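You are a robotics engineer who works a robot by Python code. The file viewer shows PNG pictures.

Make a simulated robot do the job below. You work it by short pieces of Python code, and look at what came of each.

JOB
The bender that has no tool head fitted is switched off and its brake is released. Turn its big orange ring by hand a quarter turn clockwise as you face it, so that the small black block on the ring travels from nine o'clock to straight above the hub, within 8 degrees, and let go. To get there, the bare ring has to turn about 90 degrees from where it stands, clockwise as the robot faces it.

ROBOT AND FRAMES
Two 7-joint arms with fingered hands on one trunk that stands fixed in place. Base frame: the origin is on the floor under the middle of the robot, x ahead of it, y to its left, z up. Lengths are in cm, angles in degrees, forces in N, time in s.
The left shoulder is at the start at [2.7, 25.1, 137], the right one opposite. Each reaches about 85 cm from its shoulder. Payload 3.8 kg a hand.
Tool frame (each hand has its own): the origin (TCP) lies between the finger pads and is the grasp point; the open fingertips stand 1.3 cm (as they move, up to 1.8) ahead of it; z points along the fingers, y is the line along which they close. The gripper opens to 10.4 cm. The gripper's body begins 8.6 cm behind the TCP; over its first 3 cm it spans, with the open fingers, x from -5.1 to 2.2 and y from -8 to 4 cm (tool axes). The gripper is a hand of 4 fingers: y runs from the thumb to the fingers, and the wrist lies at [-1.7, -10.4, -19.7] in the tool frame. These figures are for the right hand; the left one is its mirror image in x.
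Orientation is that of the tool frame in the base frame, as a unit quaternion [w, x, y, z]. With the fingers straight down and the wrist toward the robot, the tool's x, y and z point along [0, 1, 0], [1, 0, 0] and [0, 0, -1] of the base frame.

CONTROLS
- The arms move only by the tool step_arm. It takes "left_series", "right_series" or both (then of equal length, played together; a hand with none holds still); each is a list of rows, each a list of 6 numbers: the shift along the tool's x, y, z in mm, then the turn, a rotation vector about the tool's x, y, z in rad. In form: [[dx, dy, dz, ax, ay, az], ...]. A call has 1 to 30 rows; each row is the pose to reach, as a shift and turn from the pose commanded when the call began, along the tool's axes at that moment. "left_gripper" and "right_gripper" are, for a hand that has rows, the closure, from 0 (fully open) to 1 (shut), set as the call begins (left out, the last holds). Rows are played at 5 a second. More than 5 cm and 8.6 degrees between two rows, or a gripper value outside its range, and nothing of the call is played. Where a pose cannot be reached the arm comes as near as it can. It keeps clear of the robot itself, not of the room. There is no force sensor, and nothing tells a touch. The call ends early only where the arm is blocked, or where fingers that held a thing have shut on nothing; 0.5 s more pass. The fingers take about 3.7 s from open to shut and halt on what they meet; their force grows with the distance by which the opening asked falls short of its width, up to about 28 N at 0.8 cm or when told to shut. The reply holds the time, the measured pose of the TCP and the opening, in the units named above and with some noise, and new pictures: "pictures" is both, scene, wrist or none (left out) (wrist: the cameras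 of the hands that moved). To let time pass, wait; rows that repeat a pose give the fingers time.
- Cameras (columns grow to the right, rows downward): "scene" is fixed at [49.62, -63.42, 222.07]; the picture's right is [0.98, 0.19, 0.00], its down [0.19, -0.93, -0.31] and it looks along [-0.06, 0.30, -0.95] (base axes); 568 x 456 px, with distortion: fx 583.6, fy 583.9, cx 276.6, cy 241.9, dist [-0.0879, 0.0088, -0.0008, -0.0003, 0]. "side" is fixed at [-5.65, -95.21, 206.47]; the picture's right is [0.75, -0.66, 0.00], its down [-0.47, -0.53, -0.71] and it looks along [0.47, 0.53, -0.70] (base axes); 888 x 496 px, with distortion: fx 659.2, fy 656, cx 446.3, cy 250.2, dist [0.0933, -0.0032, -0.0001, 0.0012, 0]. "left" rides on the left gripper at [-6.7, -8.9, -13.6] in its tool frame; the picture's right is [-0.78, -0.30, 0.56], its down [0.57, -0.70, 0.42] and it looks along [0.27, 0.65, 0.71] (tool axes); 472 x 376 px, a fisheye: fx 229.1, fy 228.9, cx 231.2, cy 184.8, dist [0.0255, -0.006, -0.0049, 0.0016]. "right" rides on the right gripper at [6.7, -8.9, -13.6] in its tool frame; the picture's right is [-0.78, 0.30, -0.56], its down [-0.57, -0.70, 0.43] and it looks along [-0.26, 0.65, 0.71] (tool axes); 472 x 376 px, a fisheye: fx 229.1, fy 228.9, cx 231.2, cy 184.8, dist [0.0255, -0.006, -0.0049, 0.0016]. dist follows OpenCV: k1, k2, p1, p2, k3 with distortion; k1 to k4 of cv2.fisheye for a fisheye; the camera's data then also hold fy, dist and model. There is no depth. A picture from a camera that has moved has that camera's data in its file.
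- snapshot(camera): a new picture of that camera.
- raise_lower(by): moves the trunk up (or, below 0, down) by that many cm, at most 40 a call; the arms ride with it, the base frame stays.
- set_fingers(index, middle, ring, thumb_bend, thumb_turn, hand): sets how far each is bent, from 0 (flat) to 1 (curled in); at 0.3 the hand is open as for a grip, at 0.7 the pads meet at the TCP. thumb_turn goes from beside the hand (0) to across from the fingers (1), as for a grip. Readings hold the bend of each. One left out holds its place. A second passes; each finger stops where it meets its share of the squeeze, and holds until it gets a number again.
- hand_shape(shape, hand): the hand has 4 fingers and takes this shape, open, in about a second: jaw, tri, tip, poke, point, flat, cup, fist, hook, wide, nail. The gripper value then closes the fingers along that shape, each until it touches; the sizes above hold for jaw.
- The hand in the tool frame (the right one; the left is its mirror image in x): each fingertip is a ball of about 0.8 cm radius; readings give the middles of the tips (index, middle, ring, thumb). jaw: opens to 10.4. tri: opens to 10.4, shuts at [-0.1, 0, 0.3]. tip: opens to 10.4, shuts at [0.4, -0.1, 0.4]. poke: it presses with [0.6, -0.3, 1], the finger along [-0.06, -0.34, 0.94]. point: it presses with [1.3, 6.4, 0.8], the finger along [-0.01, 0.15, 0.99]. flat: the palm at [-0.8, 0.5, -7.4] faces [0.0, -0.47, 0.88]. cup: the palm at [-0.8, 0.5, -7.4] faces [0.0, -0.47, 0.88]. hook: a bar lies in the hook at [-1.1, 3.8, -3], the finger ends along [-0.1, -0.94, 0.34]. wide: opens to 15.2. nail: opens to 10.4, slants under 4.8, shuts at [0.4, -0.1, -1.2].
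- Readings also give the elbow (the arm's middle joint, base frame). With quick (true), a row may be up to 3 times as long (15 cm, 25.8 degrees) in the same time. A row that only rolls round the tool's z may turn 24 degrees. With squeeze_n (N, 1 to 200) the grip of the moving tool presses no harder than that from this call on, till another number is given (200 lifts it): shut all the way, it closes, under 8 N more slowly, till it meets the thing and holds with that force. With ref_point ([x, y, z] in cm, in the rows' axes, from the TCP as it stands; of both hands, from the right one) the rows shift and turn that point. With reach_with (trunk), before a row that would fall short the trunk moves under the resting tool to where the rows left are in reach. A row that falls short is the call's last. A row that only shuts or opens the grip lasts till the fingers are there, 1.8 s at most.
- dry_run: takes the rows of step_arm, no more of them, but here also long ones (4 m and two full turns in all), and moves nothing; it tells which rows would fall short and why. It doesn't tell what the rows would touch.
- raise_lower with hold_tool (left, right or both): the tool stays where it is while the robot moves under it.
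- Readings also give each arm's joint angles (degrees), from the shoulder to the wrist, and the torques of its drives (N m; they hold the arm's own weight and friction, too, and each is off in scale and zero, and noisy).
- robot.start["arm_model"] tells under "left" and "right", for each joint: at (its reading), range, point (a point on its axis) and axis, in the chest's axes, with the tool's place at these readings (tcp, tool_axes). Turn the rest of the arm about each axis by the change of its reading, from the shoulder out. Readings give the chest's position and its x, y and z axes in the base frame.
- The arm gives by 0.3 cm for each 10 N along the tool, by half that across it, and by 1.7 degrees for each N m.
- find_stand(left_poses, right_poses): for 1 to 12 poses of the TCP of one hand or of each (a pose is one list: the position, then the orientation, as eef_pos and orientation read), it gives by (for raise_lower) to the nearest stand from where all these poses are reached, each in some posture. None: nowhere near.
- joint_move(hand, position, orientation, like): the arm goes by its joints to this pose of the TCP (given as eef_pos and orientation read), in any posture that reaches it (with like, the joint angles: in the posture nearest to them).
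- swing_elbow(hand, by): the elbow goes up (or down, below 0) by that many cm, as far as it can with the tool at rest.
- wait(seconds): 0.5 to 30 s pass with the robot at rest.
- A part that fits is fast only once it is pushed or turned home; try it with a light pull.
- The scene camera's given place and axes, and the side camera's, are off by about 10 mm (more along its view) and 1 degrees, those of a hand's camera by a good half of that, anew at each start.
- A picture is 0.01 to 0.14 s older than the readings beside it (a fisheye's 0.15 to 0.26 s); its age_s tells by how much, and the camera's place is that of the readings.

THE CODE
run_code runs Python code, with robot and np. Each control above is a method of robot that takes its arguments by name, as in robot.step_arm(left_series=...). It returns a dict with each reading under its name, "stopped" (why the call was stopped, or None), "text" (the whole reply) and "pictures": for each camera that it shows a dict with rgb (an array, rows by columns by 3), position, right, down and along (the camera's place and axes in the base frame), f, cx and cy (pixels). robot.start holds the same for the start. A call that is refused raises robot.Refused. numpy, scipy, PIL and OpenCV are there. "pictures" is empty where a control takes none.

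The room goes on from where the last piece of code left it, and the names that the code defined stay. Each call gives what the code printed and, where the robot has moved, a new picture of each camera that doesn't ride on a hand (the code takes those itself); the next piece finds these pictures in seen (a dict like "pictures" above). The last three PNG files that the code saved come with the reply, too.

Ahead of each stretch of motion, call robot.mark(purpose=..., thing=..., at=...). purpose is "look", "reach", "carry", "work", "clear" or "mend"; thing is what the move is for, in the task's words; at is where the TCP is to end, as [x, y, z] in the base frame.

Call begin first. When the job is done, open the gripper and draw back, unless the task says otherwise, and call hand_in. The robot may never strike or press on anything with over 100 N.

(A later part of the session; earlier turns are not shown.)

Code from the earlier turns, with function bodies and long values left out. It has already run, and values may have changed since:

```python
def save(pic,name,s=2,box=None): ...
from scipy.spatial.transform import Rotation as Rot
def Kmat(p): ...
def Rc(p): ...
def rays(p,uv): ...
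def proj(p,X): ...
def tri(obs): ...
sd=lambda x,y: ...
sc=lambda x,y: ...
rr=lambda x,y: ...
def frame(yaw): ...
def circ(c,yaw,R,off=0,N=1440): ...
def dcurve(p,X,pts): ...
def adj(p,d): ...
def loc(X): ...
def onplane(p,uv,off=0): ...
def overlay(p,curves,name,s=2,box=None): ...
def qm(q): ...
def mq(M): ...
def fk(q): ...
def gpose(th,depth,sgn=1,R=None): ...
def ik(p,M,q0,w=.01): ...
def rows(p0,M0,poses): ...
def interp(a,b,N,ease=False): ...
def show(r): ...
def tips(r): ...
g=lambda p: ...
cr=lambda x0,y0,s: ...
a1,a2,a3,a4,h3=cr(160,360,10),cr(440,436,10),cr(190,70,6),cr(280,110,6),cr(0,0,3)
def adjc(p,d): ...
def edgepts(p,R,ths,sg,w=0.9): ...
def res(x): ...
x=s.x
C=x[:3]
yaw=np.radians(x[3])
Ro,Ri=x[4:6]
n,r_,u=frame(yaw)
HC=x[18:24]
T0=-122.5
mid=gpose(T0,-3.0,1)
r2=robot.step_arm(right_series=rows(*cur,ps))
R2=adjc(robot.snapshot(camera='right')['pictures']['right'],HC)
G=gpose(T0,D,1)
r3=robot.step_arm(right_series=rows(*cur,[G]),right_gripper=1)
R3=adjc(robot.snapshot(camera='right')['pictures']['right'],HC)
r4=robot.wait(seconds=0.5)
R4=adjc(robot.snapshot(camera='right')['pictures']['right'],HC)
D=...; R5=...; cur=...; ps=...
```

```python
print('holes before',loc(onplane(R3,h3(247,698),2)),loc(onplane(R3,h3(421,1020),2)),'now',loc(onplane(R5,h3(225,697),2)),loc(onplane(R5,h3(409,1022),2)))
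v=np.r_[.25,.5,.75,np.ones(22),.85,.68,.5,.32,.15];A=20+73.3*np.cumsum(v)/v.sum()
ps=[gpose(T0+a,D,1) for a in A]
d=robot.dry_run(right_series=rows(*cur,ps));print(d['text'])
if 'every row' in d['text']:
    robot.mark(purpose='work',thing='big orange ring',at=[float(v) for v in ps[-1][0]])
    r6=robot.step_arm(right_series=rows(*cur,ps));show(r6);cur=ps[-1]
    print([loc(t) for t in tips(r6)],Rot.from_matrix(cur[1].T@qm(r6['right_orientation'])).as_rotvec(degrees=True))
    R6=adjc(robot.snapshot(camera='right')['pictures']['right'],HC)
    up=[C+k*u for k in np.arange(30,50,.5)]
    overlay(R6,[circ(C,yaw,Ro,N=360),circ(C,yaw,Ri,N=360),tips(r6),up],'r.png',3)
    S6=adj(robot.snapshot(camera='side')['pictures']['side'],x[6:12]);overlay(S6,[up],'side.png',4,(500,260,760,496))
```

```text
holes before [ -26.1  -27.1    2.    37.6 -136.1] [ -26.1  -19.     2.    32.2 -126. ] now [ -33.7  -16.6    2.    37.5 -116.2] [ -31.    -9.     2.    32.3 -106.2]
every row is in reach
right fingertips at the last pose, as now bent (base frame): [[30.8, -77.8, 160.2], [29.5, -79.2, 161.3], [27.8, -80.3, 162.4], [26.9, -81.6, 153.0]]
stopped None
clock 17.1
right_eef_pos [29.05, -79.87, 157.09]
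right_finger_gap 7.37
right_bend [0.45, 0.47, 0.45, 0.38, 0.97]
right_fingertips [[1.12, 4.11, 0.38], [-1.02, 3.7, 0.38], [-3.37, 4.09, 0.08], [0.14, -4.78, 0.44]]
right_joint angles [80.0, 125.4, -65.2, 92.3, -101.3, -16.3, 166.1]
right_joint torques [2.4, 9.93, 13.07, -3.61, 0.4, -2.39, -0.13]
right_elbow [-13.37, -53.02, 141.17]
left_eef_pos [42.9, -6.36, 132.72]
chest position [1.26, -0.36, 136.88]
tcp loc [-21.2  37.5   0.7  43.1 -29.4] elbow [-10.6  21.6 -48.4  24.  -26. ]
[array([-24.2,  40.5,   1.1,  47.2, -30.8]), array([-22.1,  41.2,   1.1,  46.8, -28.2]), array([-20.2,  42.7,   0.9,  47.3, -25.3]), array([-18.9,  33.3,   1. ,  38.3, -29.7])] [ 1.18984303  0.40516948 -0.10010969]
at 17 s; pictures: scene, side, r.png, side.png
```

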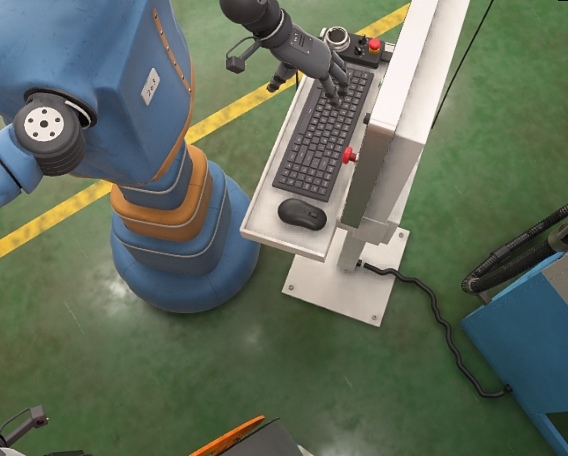

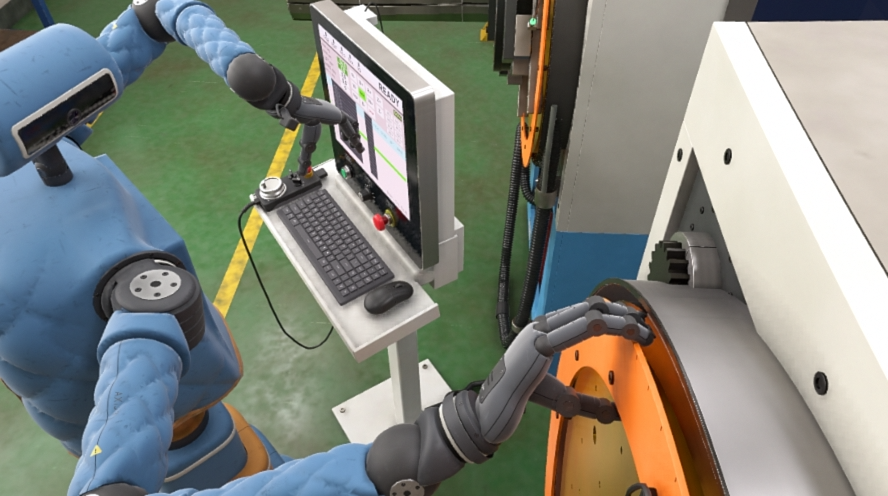

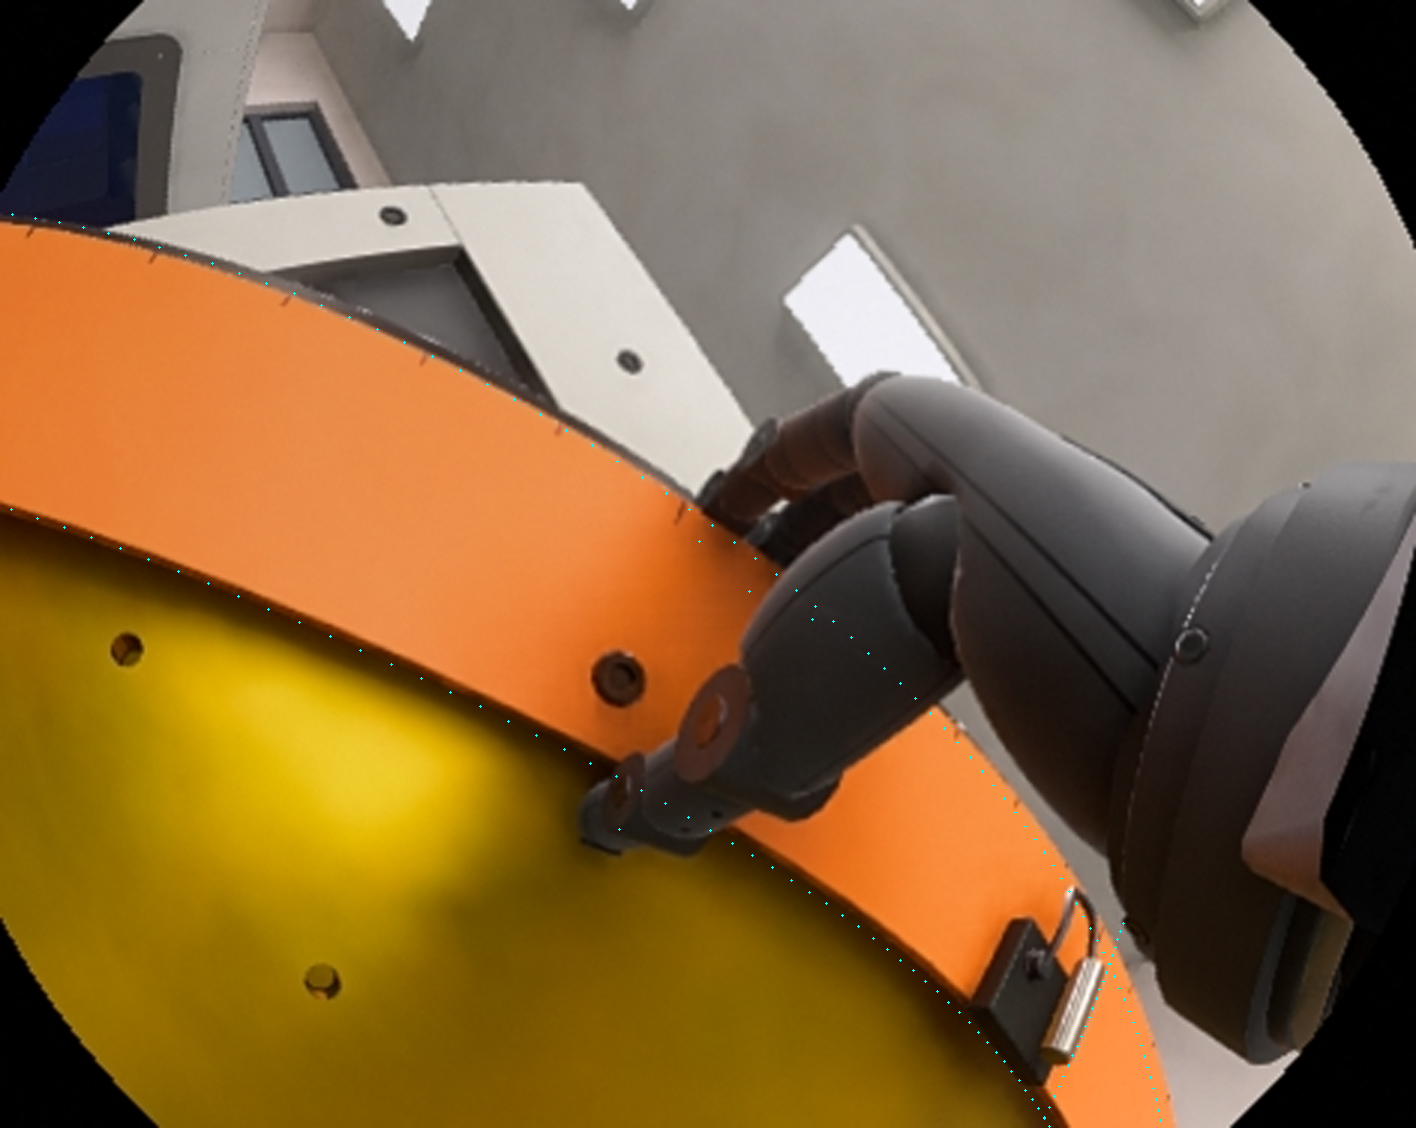

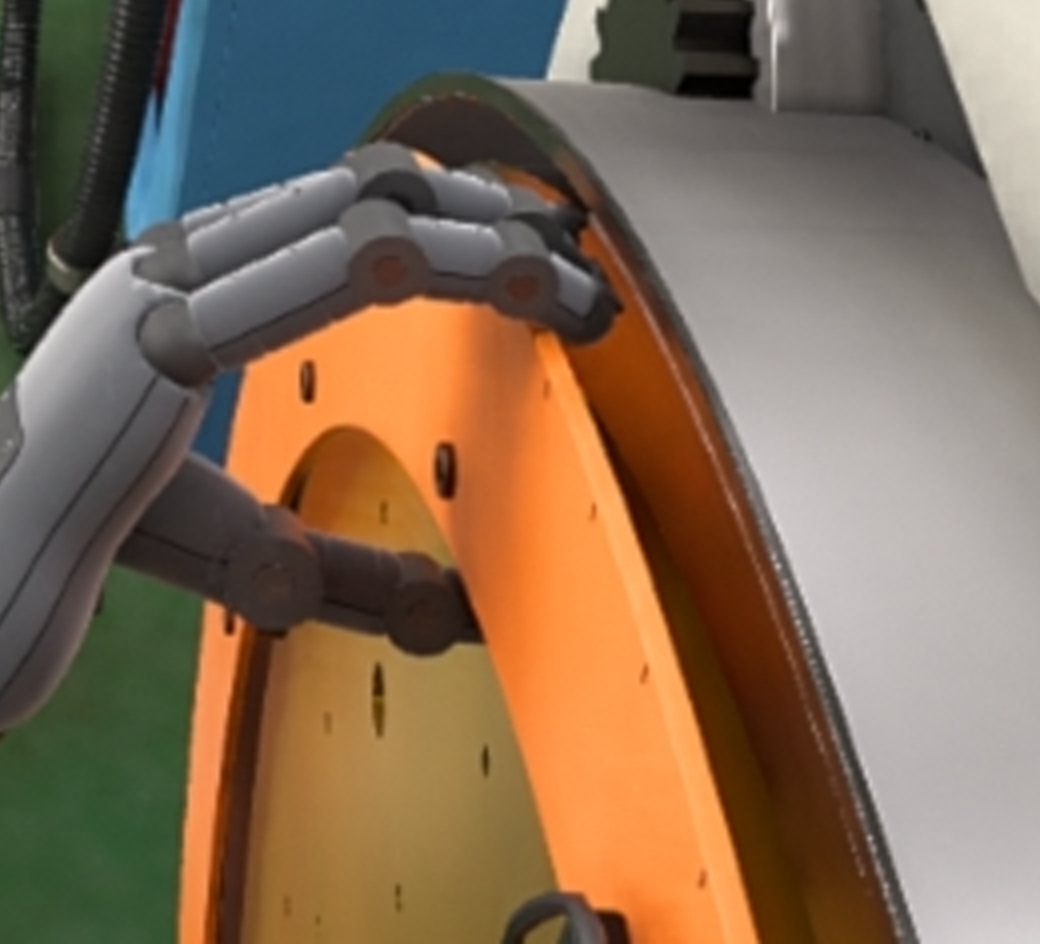

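```python
print('side bolts',loc(onplane(S6,sd(445,470),-.1)),loc(onplane(S6,sd(307,382),-.1)))
print('hand bolt',loc(onplane(R6,h3(617,677),-.1)),'holes',loc(onplane(R6,h3(126,649),2)),loc(onplane(R6,h3(322,981),2)))
print('block',loc(onplane(R6,h3(1014,921))),loc(onplane(R6,h3(972,1003))),loc(onplane(R6,h3(1037,1083))),'silver',loc(onplane(R6,h3(1075,1008),-1.8)))
for D2 in(0.0,):
    ps=[gpose(T0+93.3+a,D2,1) for a in np.arange(1,9.1,1)]
    print(robot.dry_run(right_series=rows(*cur,ps+[gpose(T0+102.3,-k,1) for k in(2,5,8,12)]))['text'])
q=np.array(r6['right_joint angles'])
for pp in ps: q,e=ik(*pp,q);print(np.round(q),round(e,2))
```

```text
side bolts [-22.5  34.   -0.1  40.8 -33.5] [-36.6  18.1  -0.1  40.9 -63.7]
hand bolt [-22.   34.8  -0.1  41.2 -32.3] holes [-27.8  25.4   2.   37.6 -47.6] [-19.7  25.8   2.   32.5 -37.4]
block [-7.2 42.8  0.  43.4 -9.6] [ -7.1  39.    0.   39.6 -10.3] [-1.5 39.6  0.  39.6 -2.2] silver [-4.  41.2 -1.8 41.4 -5.6]
right hand would fall short: row 6, 7, 8, 9, 10, 11, 12, 13 (row 6: joint 7 at its end (1 is at the shoulder); short by 0.7 cm and 1.0 degrees; another posture of the arm reaches the last pose; with reach_with the robot looks for a place from which the rows are in reach)
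right fingertips at the last pose, as now bent (base frame): [[17.3, -73.8, 163.5], [15.8, -75.4, 163.8], [14.1, -76.5, 165.0], [14.6, -76.6, 155.4]]
[ 73. 127. -66.  91. -97. -23. 167.] 0.01
[ 71. 128. -65.  90. -95. -25. 168.] 0.01
[ 69. 128. -65.  89. -95. -27. 170.] 0.01
[ 68. 129. -65.  88. -95. -27. 172.] 0.01
[ 63. 130. -65.  87. -91. -31. 172.] 0.21
[ 64. 130. -65.  87. -90. -30. 172.] 0.46
[ 66. 130. -64.  86. -90. -29. 172.] 0.71
[ 67. 129. -64.  86. -90. -28. 172.] 0.96
[ 69. 129. -64.  85. -90. -27. 172.] 1.2
at 17 s; pictures: scene, side
```

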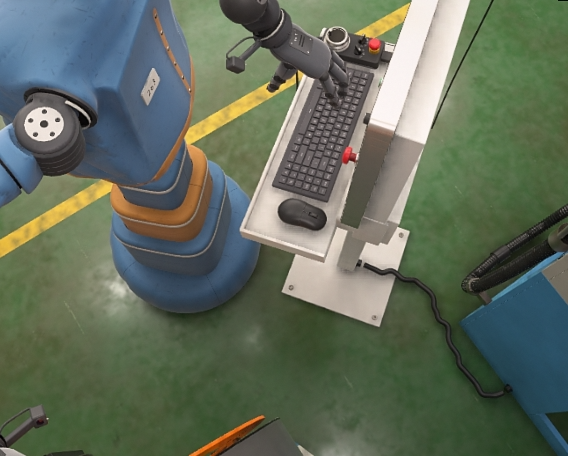

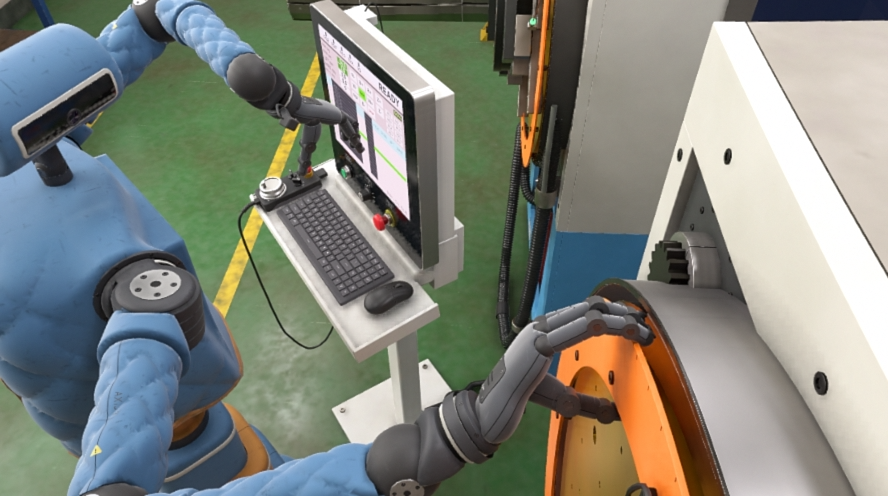

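```python
Tn=T0+93.3
def seg(k,ex=6.3):
    return [(gpose(Tn+ex*t,D+(0.0-D)*t,1)[0],gpose(Tn+ex*t*k,0,1)[1]) for t in(.1,.28,.5,.72,.9,1)]
ok=None
for k in(.5,.35,.2,0):
    ps=seg(k);d=robot.dry_run(right_series=rows(*cur,ps+[(ps[-1][0]-n*j,ps[-1][1]) for j in(2,5,9)]));print(k,d['text'])
    if 'every row' in d['text']: ok=k;break
if ok is not None:
    robot.mark(purpose='work',thing='big orange ring',at=[float(v) for v in ps[-1][0]])
    r7=robot.step_arm(right_series=rows(*cur,ps));show(r7);cur=ps[-1]
    print([loc(t) for t in tips(r7)],Rot.from_matrix(cur[1].T@qm(r7['right_orientation'])).as_rotvec(degrees=True))
    R7=adjc(robot.snapshot(camera='right')['pictures']['right'],HC)
    overlay(R7,[circ(C,yaw,Ro,N=360),circ(C,yaw,Ri,N=360),tips(r7),up],'r.png',3)
    S7=adj(robot.snapshot(camera='side')['pictures']['side'],x[6:12]);overlay(S7,[up],'side.png',4,(500,260,760,496))
```

```text
0.5 right hand would fall short: row 4, 5, 6, 7, 8, 9 (row 4: joint 7 at its end (1 is at the shoulder); short by 0.6 cm and 0.0 degrees; another posture of the arm reaches the last pose; with reach_with the robot looks for a place from which the rows are in reach)
right fingertips at the last pose, as now bent (base frame): [[21.0, -74.4, 162.4], [19.5, -75.9, 163.1], [17.9, -76.9, 164.4], [17.7, -77.7, 154.8]]
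0.35 right hand would fall short: row 4, 5, 6, 7, 8, 9 (row 4: joint 7 at its end (1 is at the shoulder); short by 0.8 cm and 0.0 degrees; another posture of the arm reaches the last pose; with reach_with the robot looks for a place from which the rows are in reach)
right fingertips at the last pose, as now bent (base frame): [[21.0, -74.3, 162.4], [19.5, -75.9, 163.0], [18.0, -76.8, 164.4], [17.7, -77.8, 154.9]]
0.2 right hand would fall short: row 4, 5, 6, 7, 8, 9 (row 4: joint 7 at its end (1 is at the shoulder); short by 0.9 cm and 0.0 degrees; another posture of the arm reaches the last pose; with reach_with the robot looks for a place from which the rows are in reach)
right fingertips at the last pose, as now bent (base frame): [[21.1, -74.3, 162.4], [19.6, -75.8, 163.0], [18.1, -76.8, 164.4], [17.6, -77.8, 154.9]]
0 right hand would fall short: row 4, 5, 6, 7, 8, 9 (row 4: joint 7 at its end (1 is at the shoulder); short by 1.0 cm and 0.0 degrees; another posture of the arm reaches the last pose; with reach_with the robot looks for a place from which the rows are in reach)
right fingertips at the last pose, as now bent (base frame): [[21.1, -74.2, 162.3], [19.6, -75.8, 163.0], [18.1, -76.7, 164.4], [17.5, -77.9, 155.0]]
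at 17 s; pictures: scene, side
```

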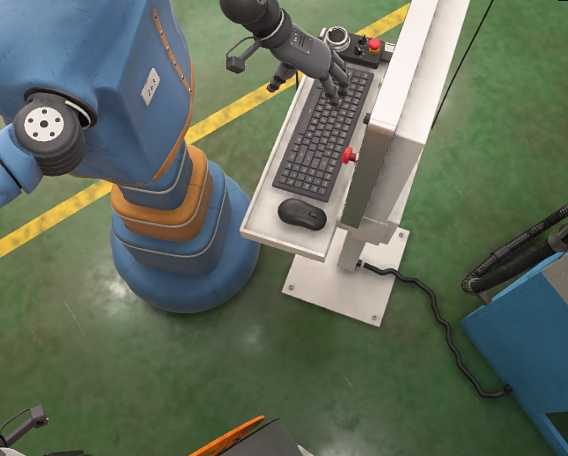

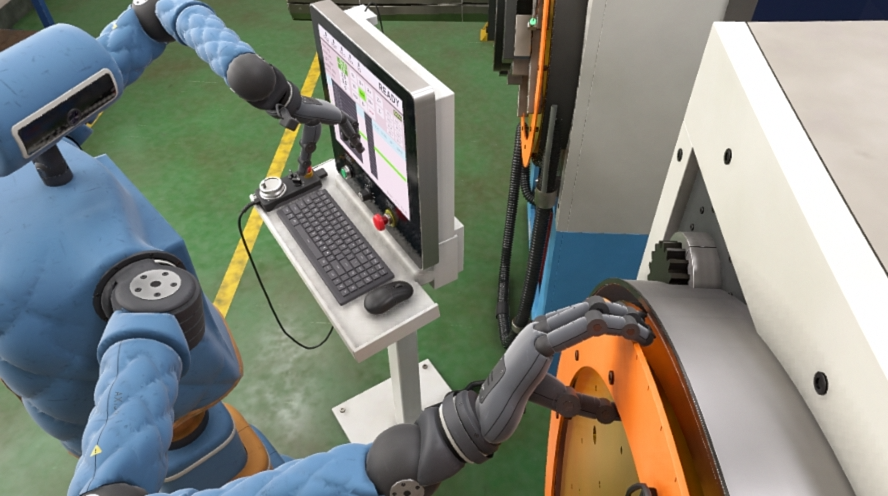

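```python
def seg(ax,ay,ex=6.3):
    out=[]
    for t in(.1,.28,.5,.72,.9,1):
        p,M=gpose(Tn+ex*t,D+(0.0-D)*t,1);out.append((p,M@Rot.from_rotvec(np.radians([ax*t,ay*t,0])).as_matrix()))
    return out
for ax,ay in((0,0),(0,2),(0,-2),(0,4),(0,-4),(2,0),(-2,0)):
    ps=seg(ax,ay);al=ps+[(ps[-1][0]-n*j,ps[-1][1]) for j in(2,5,9)];d=robot.dry_run(right_series=rows(*cur,al))
    q=np.array(r6['right_joint angles'])
    for pp in ps:q,e=ik(*pp,q)
    print(ax,ay,d['text'].split('\n')[0][:150],np.round(q),round(e,2))
```

```text
0 0 right hand would fall short: row 6, 8, 9 (row 6: joint 7 at its end (1 is at the shoulder); short by 0.5 cm and 1.0 degrees; another posture of the ar [ 65. 130. -64.  87. -90. -30. 172.] 0.54
0 2 right hand would fall short: row 4, 5, 6, 7, 8, 9 (row 4: joint 7 at its end (1 is at the shoulder); short by 1.1 cm and 2.0 degrees; another posture  [ 66. 130. -64.  87. -90. -29. 172.] 1.39
0 -2 every row is in reach [ 72. 128. -65.  87. -94. -25. 170.] 0.01
0 4 right hand would fall short: row 3, 4, 5, 6, 7, 8, 9 (row 3: joint 7 at its end (1 is at the shoulder); short by 0.8 cm and 1.0 degrees; another postu [ 66. 130. -64.  88. -90. -28. 172.] 2.25
0 -4 every row is in reach [ 80. 126. -65.  88. -93. -20. 162.] 0.01
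2 0 right hand would fall short: row 7, 8 (row 7: joint 7 at its end (1 is at the shoulder); short by 1.9 cm and 1.0 degrees; another posture of the arm r [ 65. 130. -63.  87. -90. -26. 172.] 0.4
-2 0 right hand would fall short: row 6, 7, 8, 9 (row 6: joint 7 at its end (1 is at the shoulder); short by 0.6 cm and 1.0 degrees; another posture of the [ 64. 129. -65.  86. -90. -33. 172.] 0.68
at 17 s; pictures: scene, side
```

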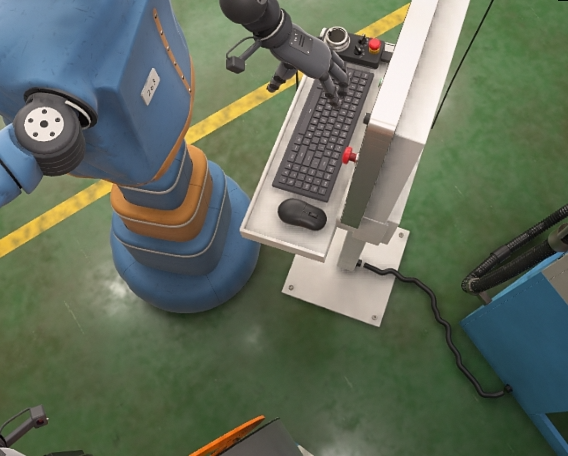

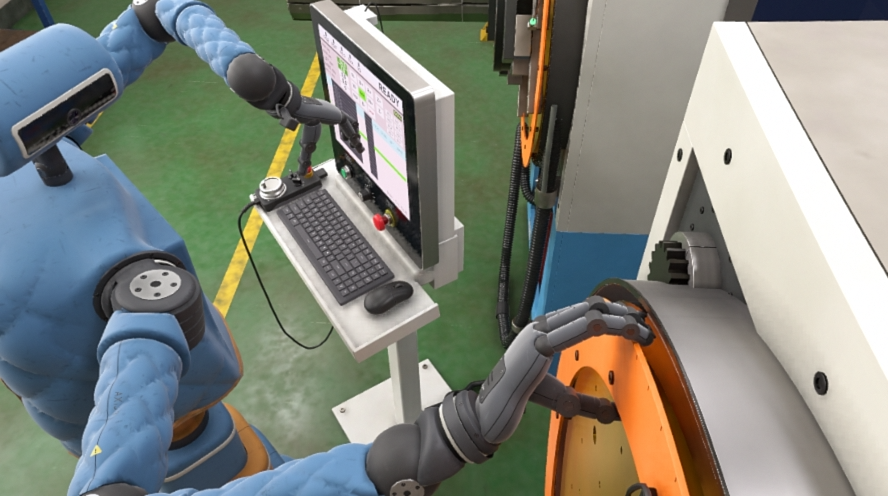

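```python
ps=seg(0,-3.2,6.4)
robot.mark(purpose='work',thing='big orange ring',at=[float(v) for v in ps[-1][0]])
r7=robot.step_arm(right_series=rows(*cur,ps));show(r7);cur=ps[-1]
print([loc(t) for t in tips(r7)],Rot.from_matrix(cur[1].T@qm(r7['right_orientation'])).as_rotvec(degrees=True))
R7=adjc(robot.snapshot(camera='right')['pictures']['right'],HC)
overlay(R7,[circ(C,yaw,Ro,N=360),circ(C,yaw,Ri,N=360),tips(r7),up],'r.png',3)
S7=adj(robot.snapshot(camera='side')['pictures']['side'],x[6:12]);overlay(S7,[up],'side.png',4,(500,260,760,496))
```

```text
stopped None
clock 18.7
right_eef_pos [25.86, -82.83, 159.23]
right_finger_gap 7.4
right_bend [0.44, 0.46, 0.43, 0.38, 0.97]
right_fingertips [[1.09, 4.25, 0.39], [-1.1, 3.78, 0.36], [-3.27, 4.27, 0.14], [0.25, -4.78, 0.39]]
right_joint angles [82.7, 125.1, -63.6, 87.9, -99.7, -14.6, 168.1]
right_joint torques [0.27, 10.35, 10.49, -1.06, -0.06, -1.83, -0.24]
right_elbow [-13.22, -52.97, 140.36]
left_eef_pos [42.89, -6.54, 132.61]
chest position [1.4, -0.66, 136.85]
tcp loc [-16.8  39.7   0.5  43.1 -23. ] elbow [-10.7  20.8 -48.3  23.4 -27.2]
[array([-19.5,  43.1,   1. ,  47.3, -24.3]), array([-17.3,  43.6,   0.9,  46.9, -21.6]), array([-15.5,  44.9,   0.6,  47.4, -19. ]), array([-15.2,  35.2,   0.8,  38.3, -23.3])] [ 1.39025974  0.66673147 -0.22858793]
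at 19 s; pictures: scene, side, r.png, side.png
```

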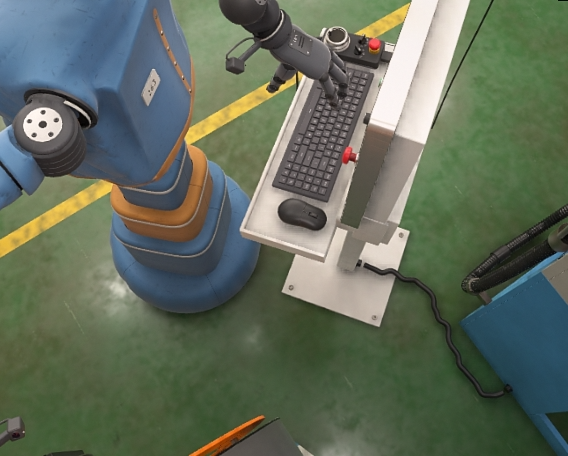

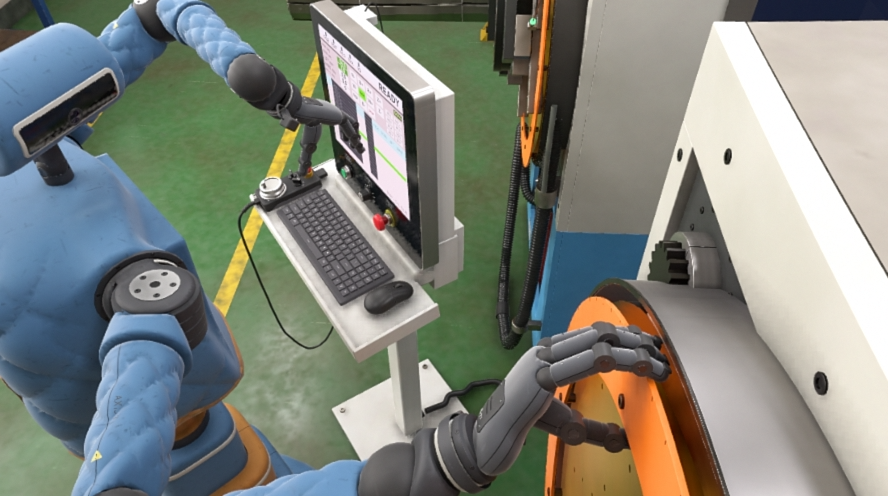

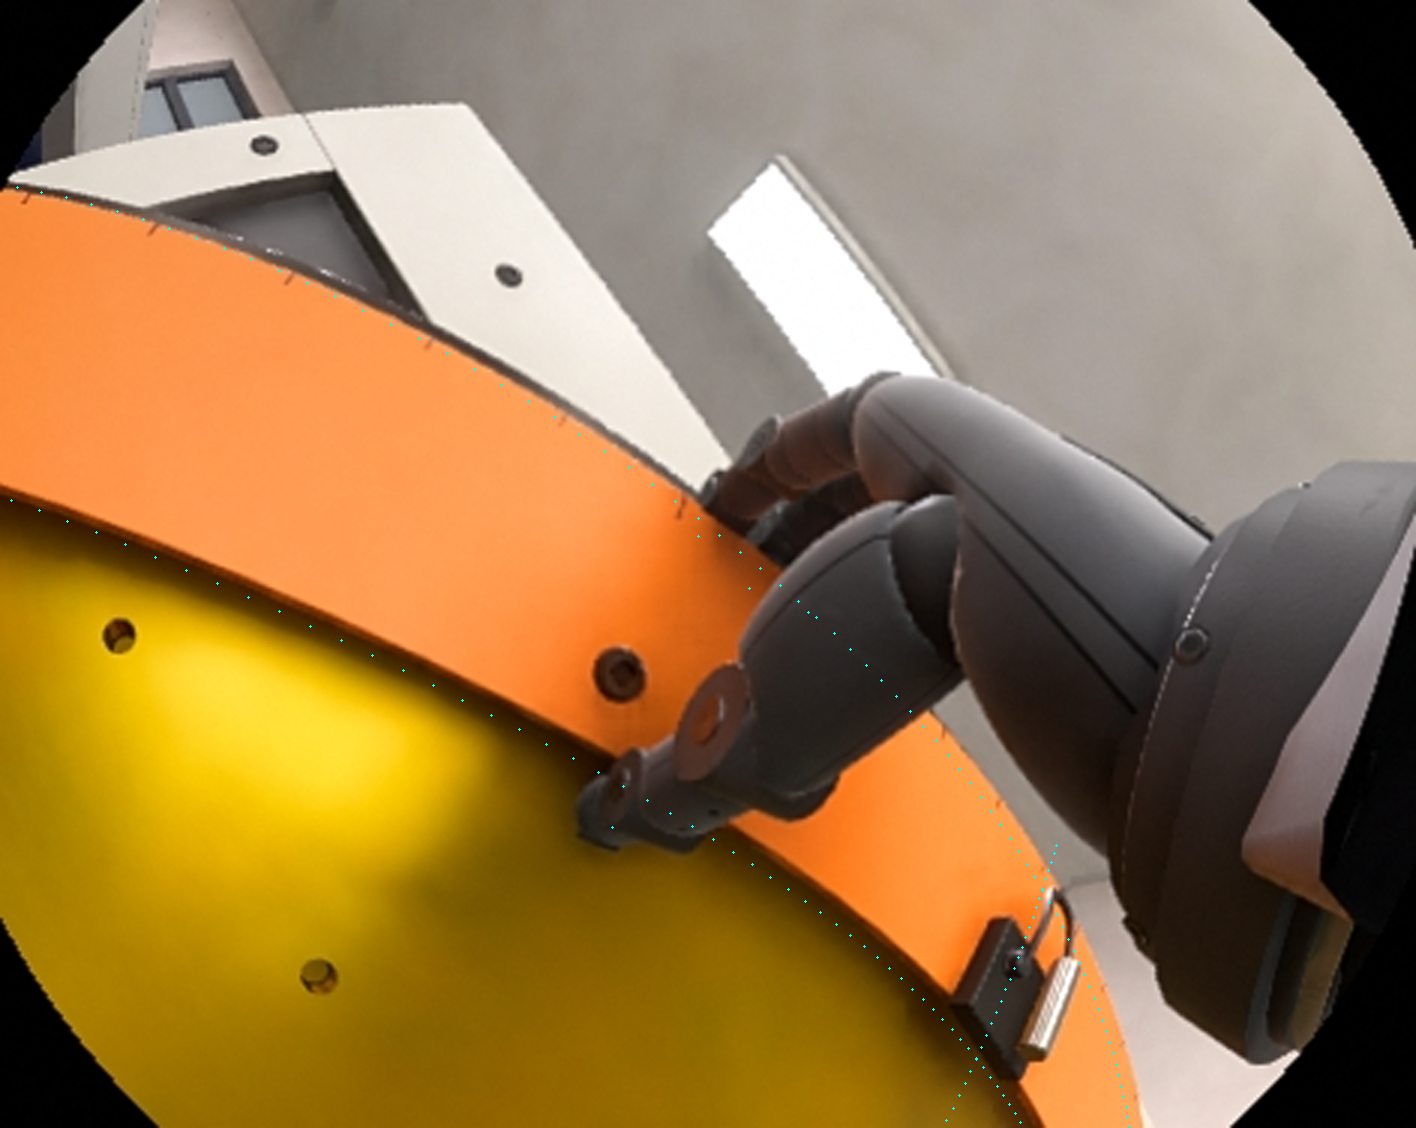

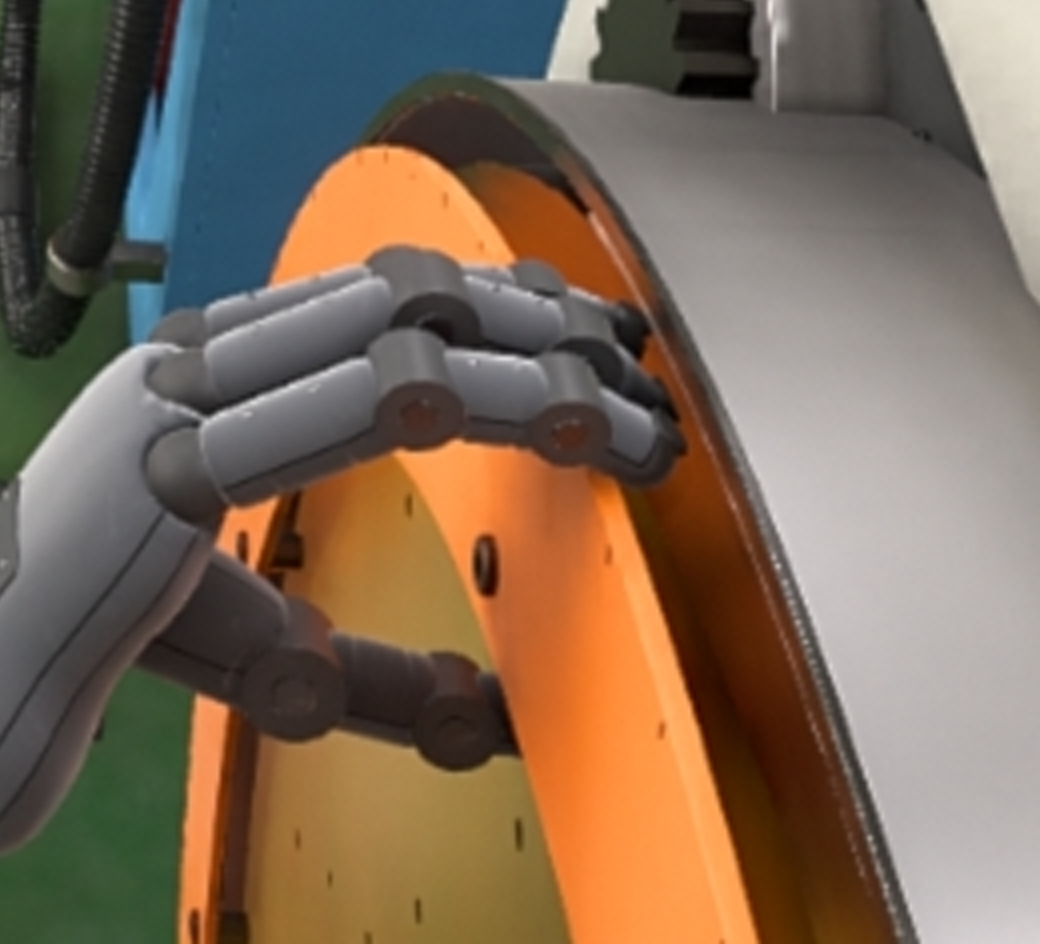

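```python
print('side bolt',loc(onplane(S7,sd(485,565),-.1)))
p7,M7=cur
back=[(p7-n*j-u*max(0,j-4)*.25,M7) for j in(1.2,2.8,5,7.8,10.6,12.8,14)]
print(robot.dry_run(right_series=rows(*cur,back))['text'])
robot.mark(purpose='clear',thing='big orange ring',at=[float(v) for v in back[-1][0]])
ps=[(p7-n*j,M7) for j in(.05,.15,.3,.45)]
r8=robot.step_arm(right_series=rows(*cur,ps),right_gripper=0);cur=ps[-1];show(r8)
if r8['right_finger_gap']>9 and not r8['stopped']:
    r9=robot.step_arm(right_series=rows(*cur,back));cur=back[-1];show(r9)
    R9=adjc(robot.snapshot(camera='right')['pictures']['right'],HC)
    overlay(R9,[circ(C,yaw,Ro,N=360),circ(C,yaw,Ri,N=360),up],'r.png',3)
    S9=adj(robot.snapshot(camera='side')['pictures']['side'],x[6:12]);overlay(S9,[up],'side.png',4,(500,260,760,496))
```

```text
side bolt [-18.5  36.3  -0.1  40.7 -27. ]
every row is in reach
right fingertips at the last pose, as now bent (base frame): [[17.3, -71.1, 160.2], [15.7, -72.5, 160.7], [14.1, -73.5, 162.0], [14.4, -74.0, 152.3]]
stopped None
clock 22.2
right_eef_pos [24.98, -82.13, 159.24]
right_finger_gap 9.51
right_bend [0.31, 0.3, 0.3, 0.36, 0.97]
right_fingertips [[1.17, 5.71, 0.27], [-1.15, 6.03, 0.38], [-3.57, 5.94, -0.07], [0.1, -6.04, 0.04]]
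right_joint angles [84.6, 126.0, -65.4, 89.4, -99.1, -16.2, 166.5]
right_joint torques [-3.48, 2.41, 8.01, 0.0, 0.28, -0.59, -0.06]
right_elbow [-13.72, -52.76, 140.09]
left_eef_pos [42.75, -6.45, 132.74]
chest position [0.91, -0.36, 136.78]
tcp loc [-16.7  39.7  -0.6  43.  -22.8] elbow [-10.5  20.5 -48.8  23.  -27.1]
stopped None
clock 24.6
right_eef_pos [15.15, -72.66, 156.76]
right_finger_gap 9.51
right_bend [0.31, 0.3, 0.3, 0.36, 0.97]
right_fingertips [[1.17, 5.71, 0.27], [-1.15, 6.03, 0.38], [-3.57, 5.94, -0.07], [0.1, -6.04, 0.04]]
right_joint angles [102.4, 146.9, -69.2, 114.7, -104.9, -6.9, 170.3]
right_joint torques [-10.02, -2.83, 7.31, -0.31, 0.23, -0.71, 0.0]
right_elbow [-22.48, -44.98, 133.39]
left_eef_pos [42.74, -6.44, 132.69]
chest position [0.77, -0.22, 137.3]
tcp loc [-16.6  37.2 -14.3  40.7 -24. ] elbow [ -9.9  13.8 -60.5  17.  -35.6]
at 27 s; pictures: scene, side, r.png, side.png
```

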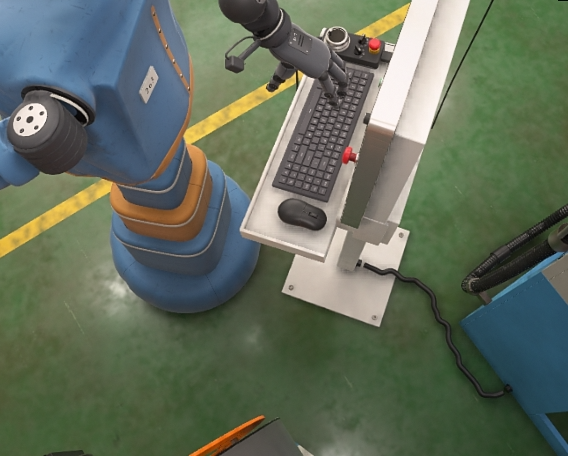

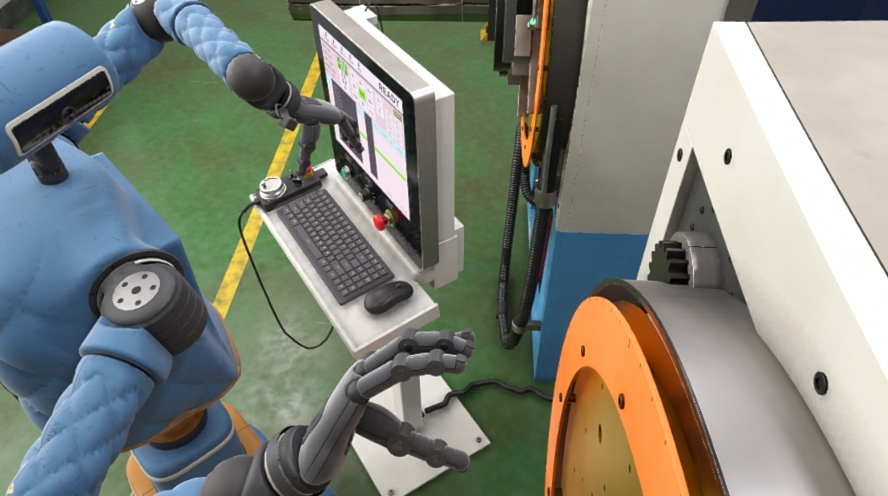

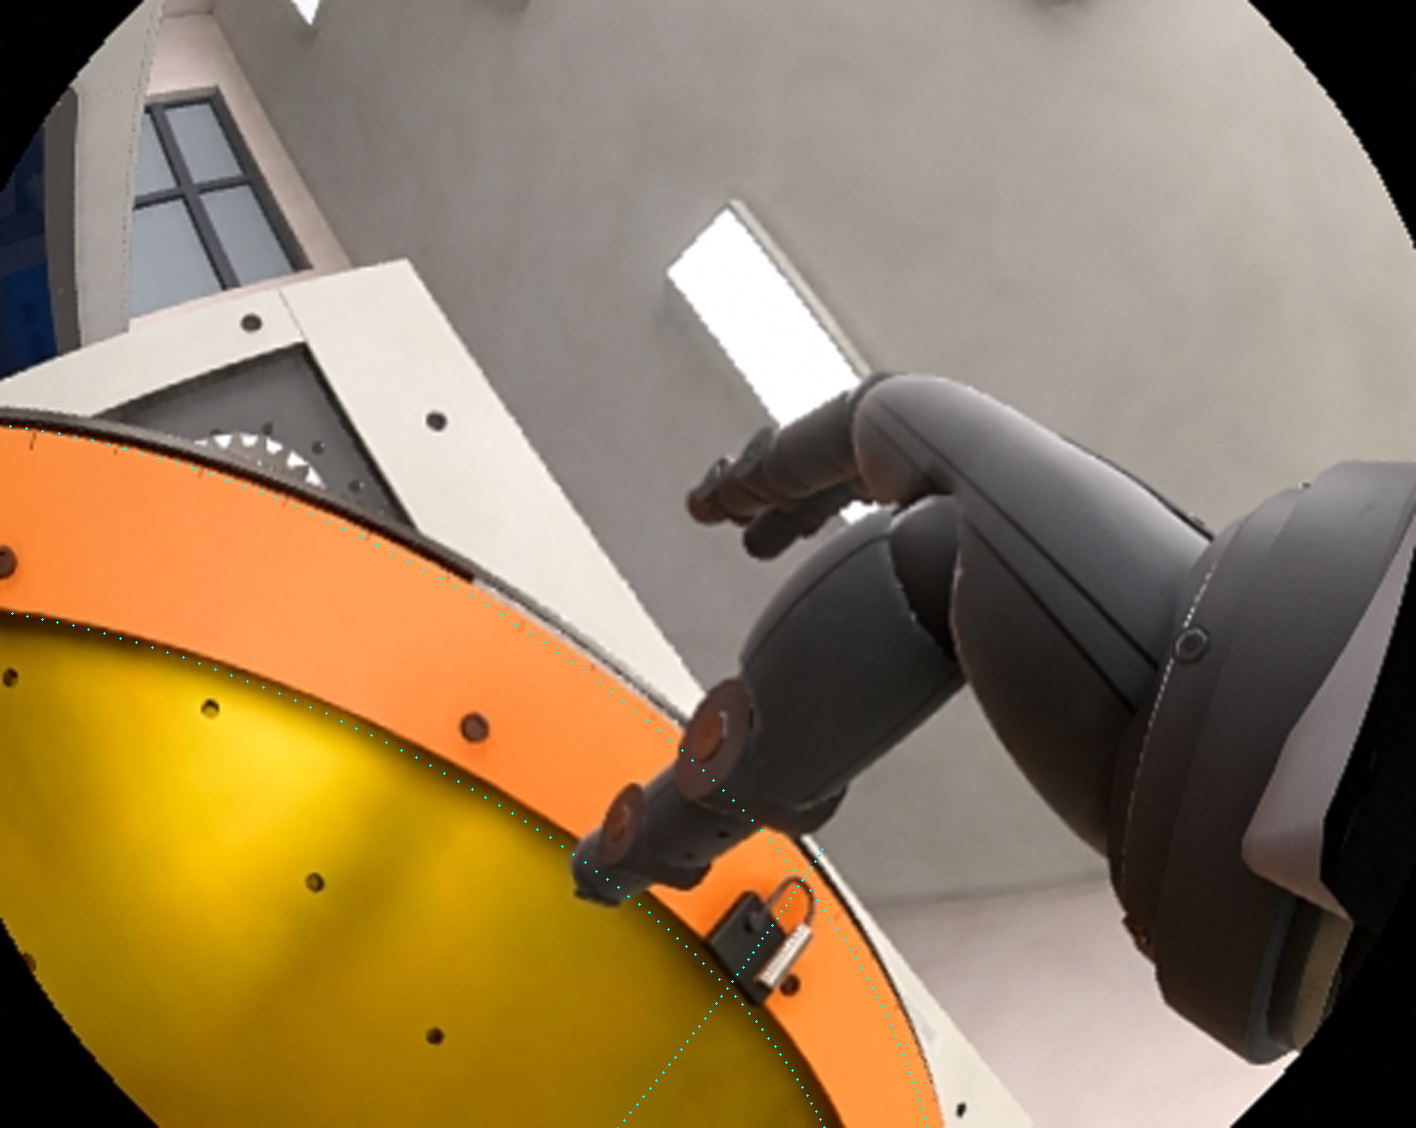

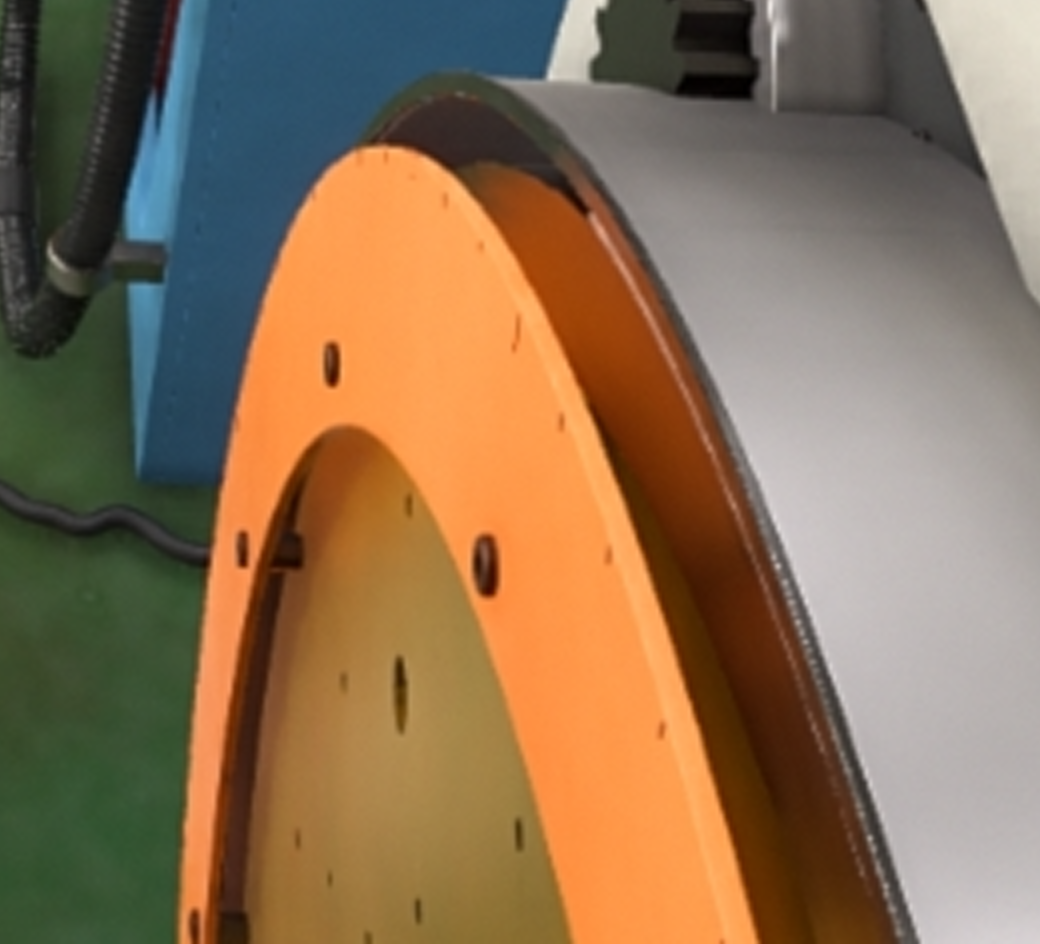

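Request:
hand_in()

```text
Handed in.
```

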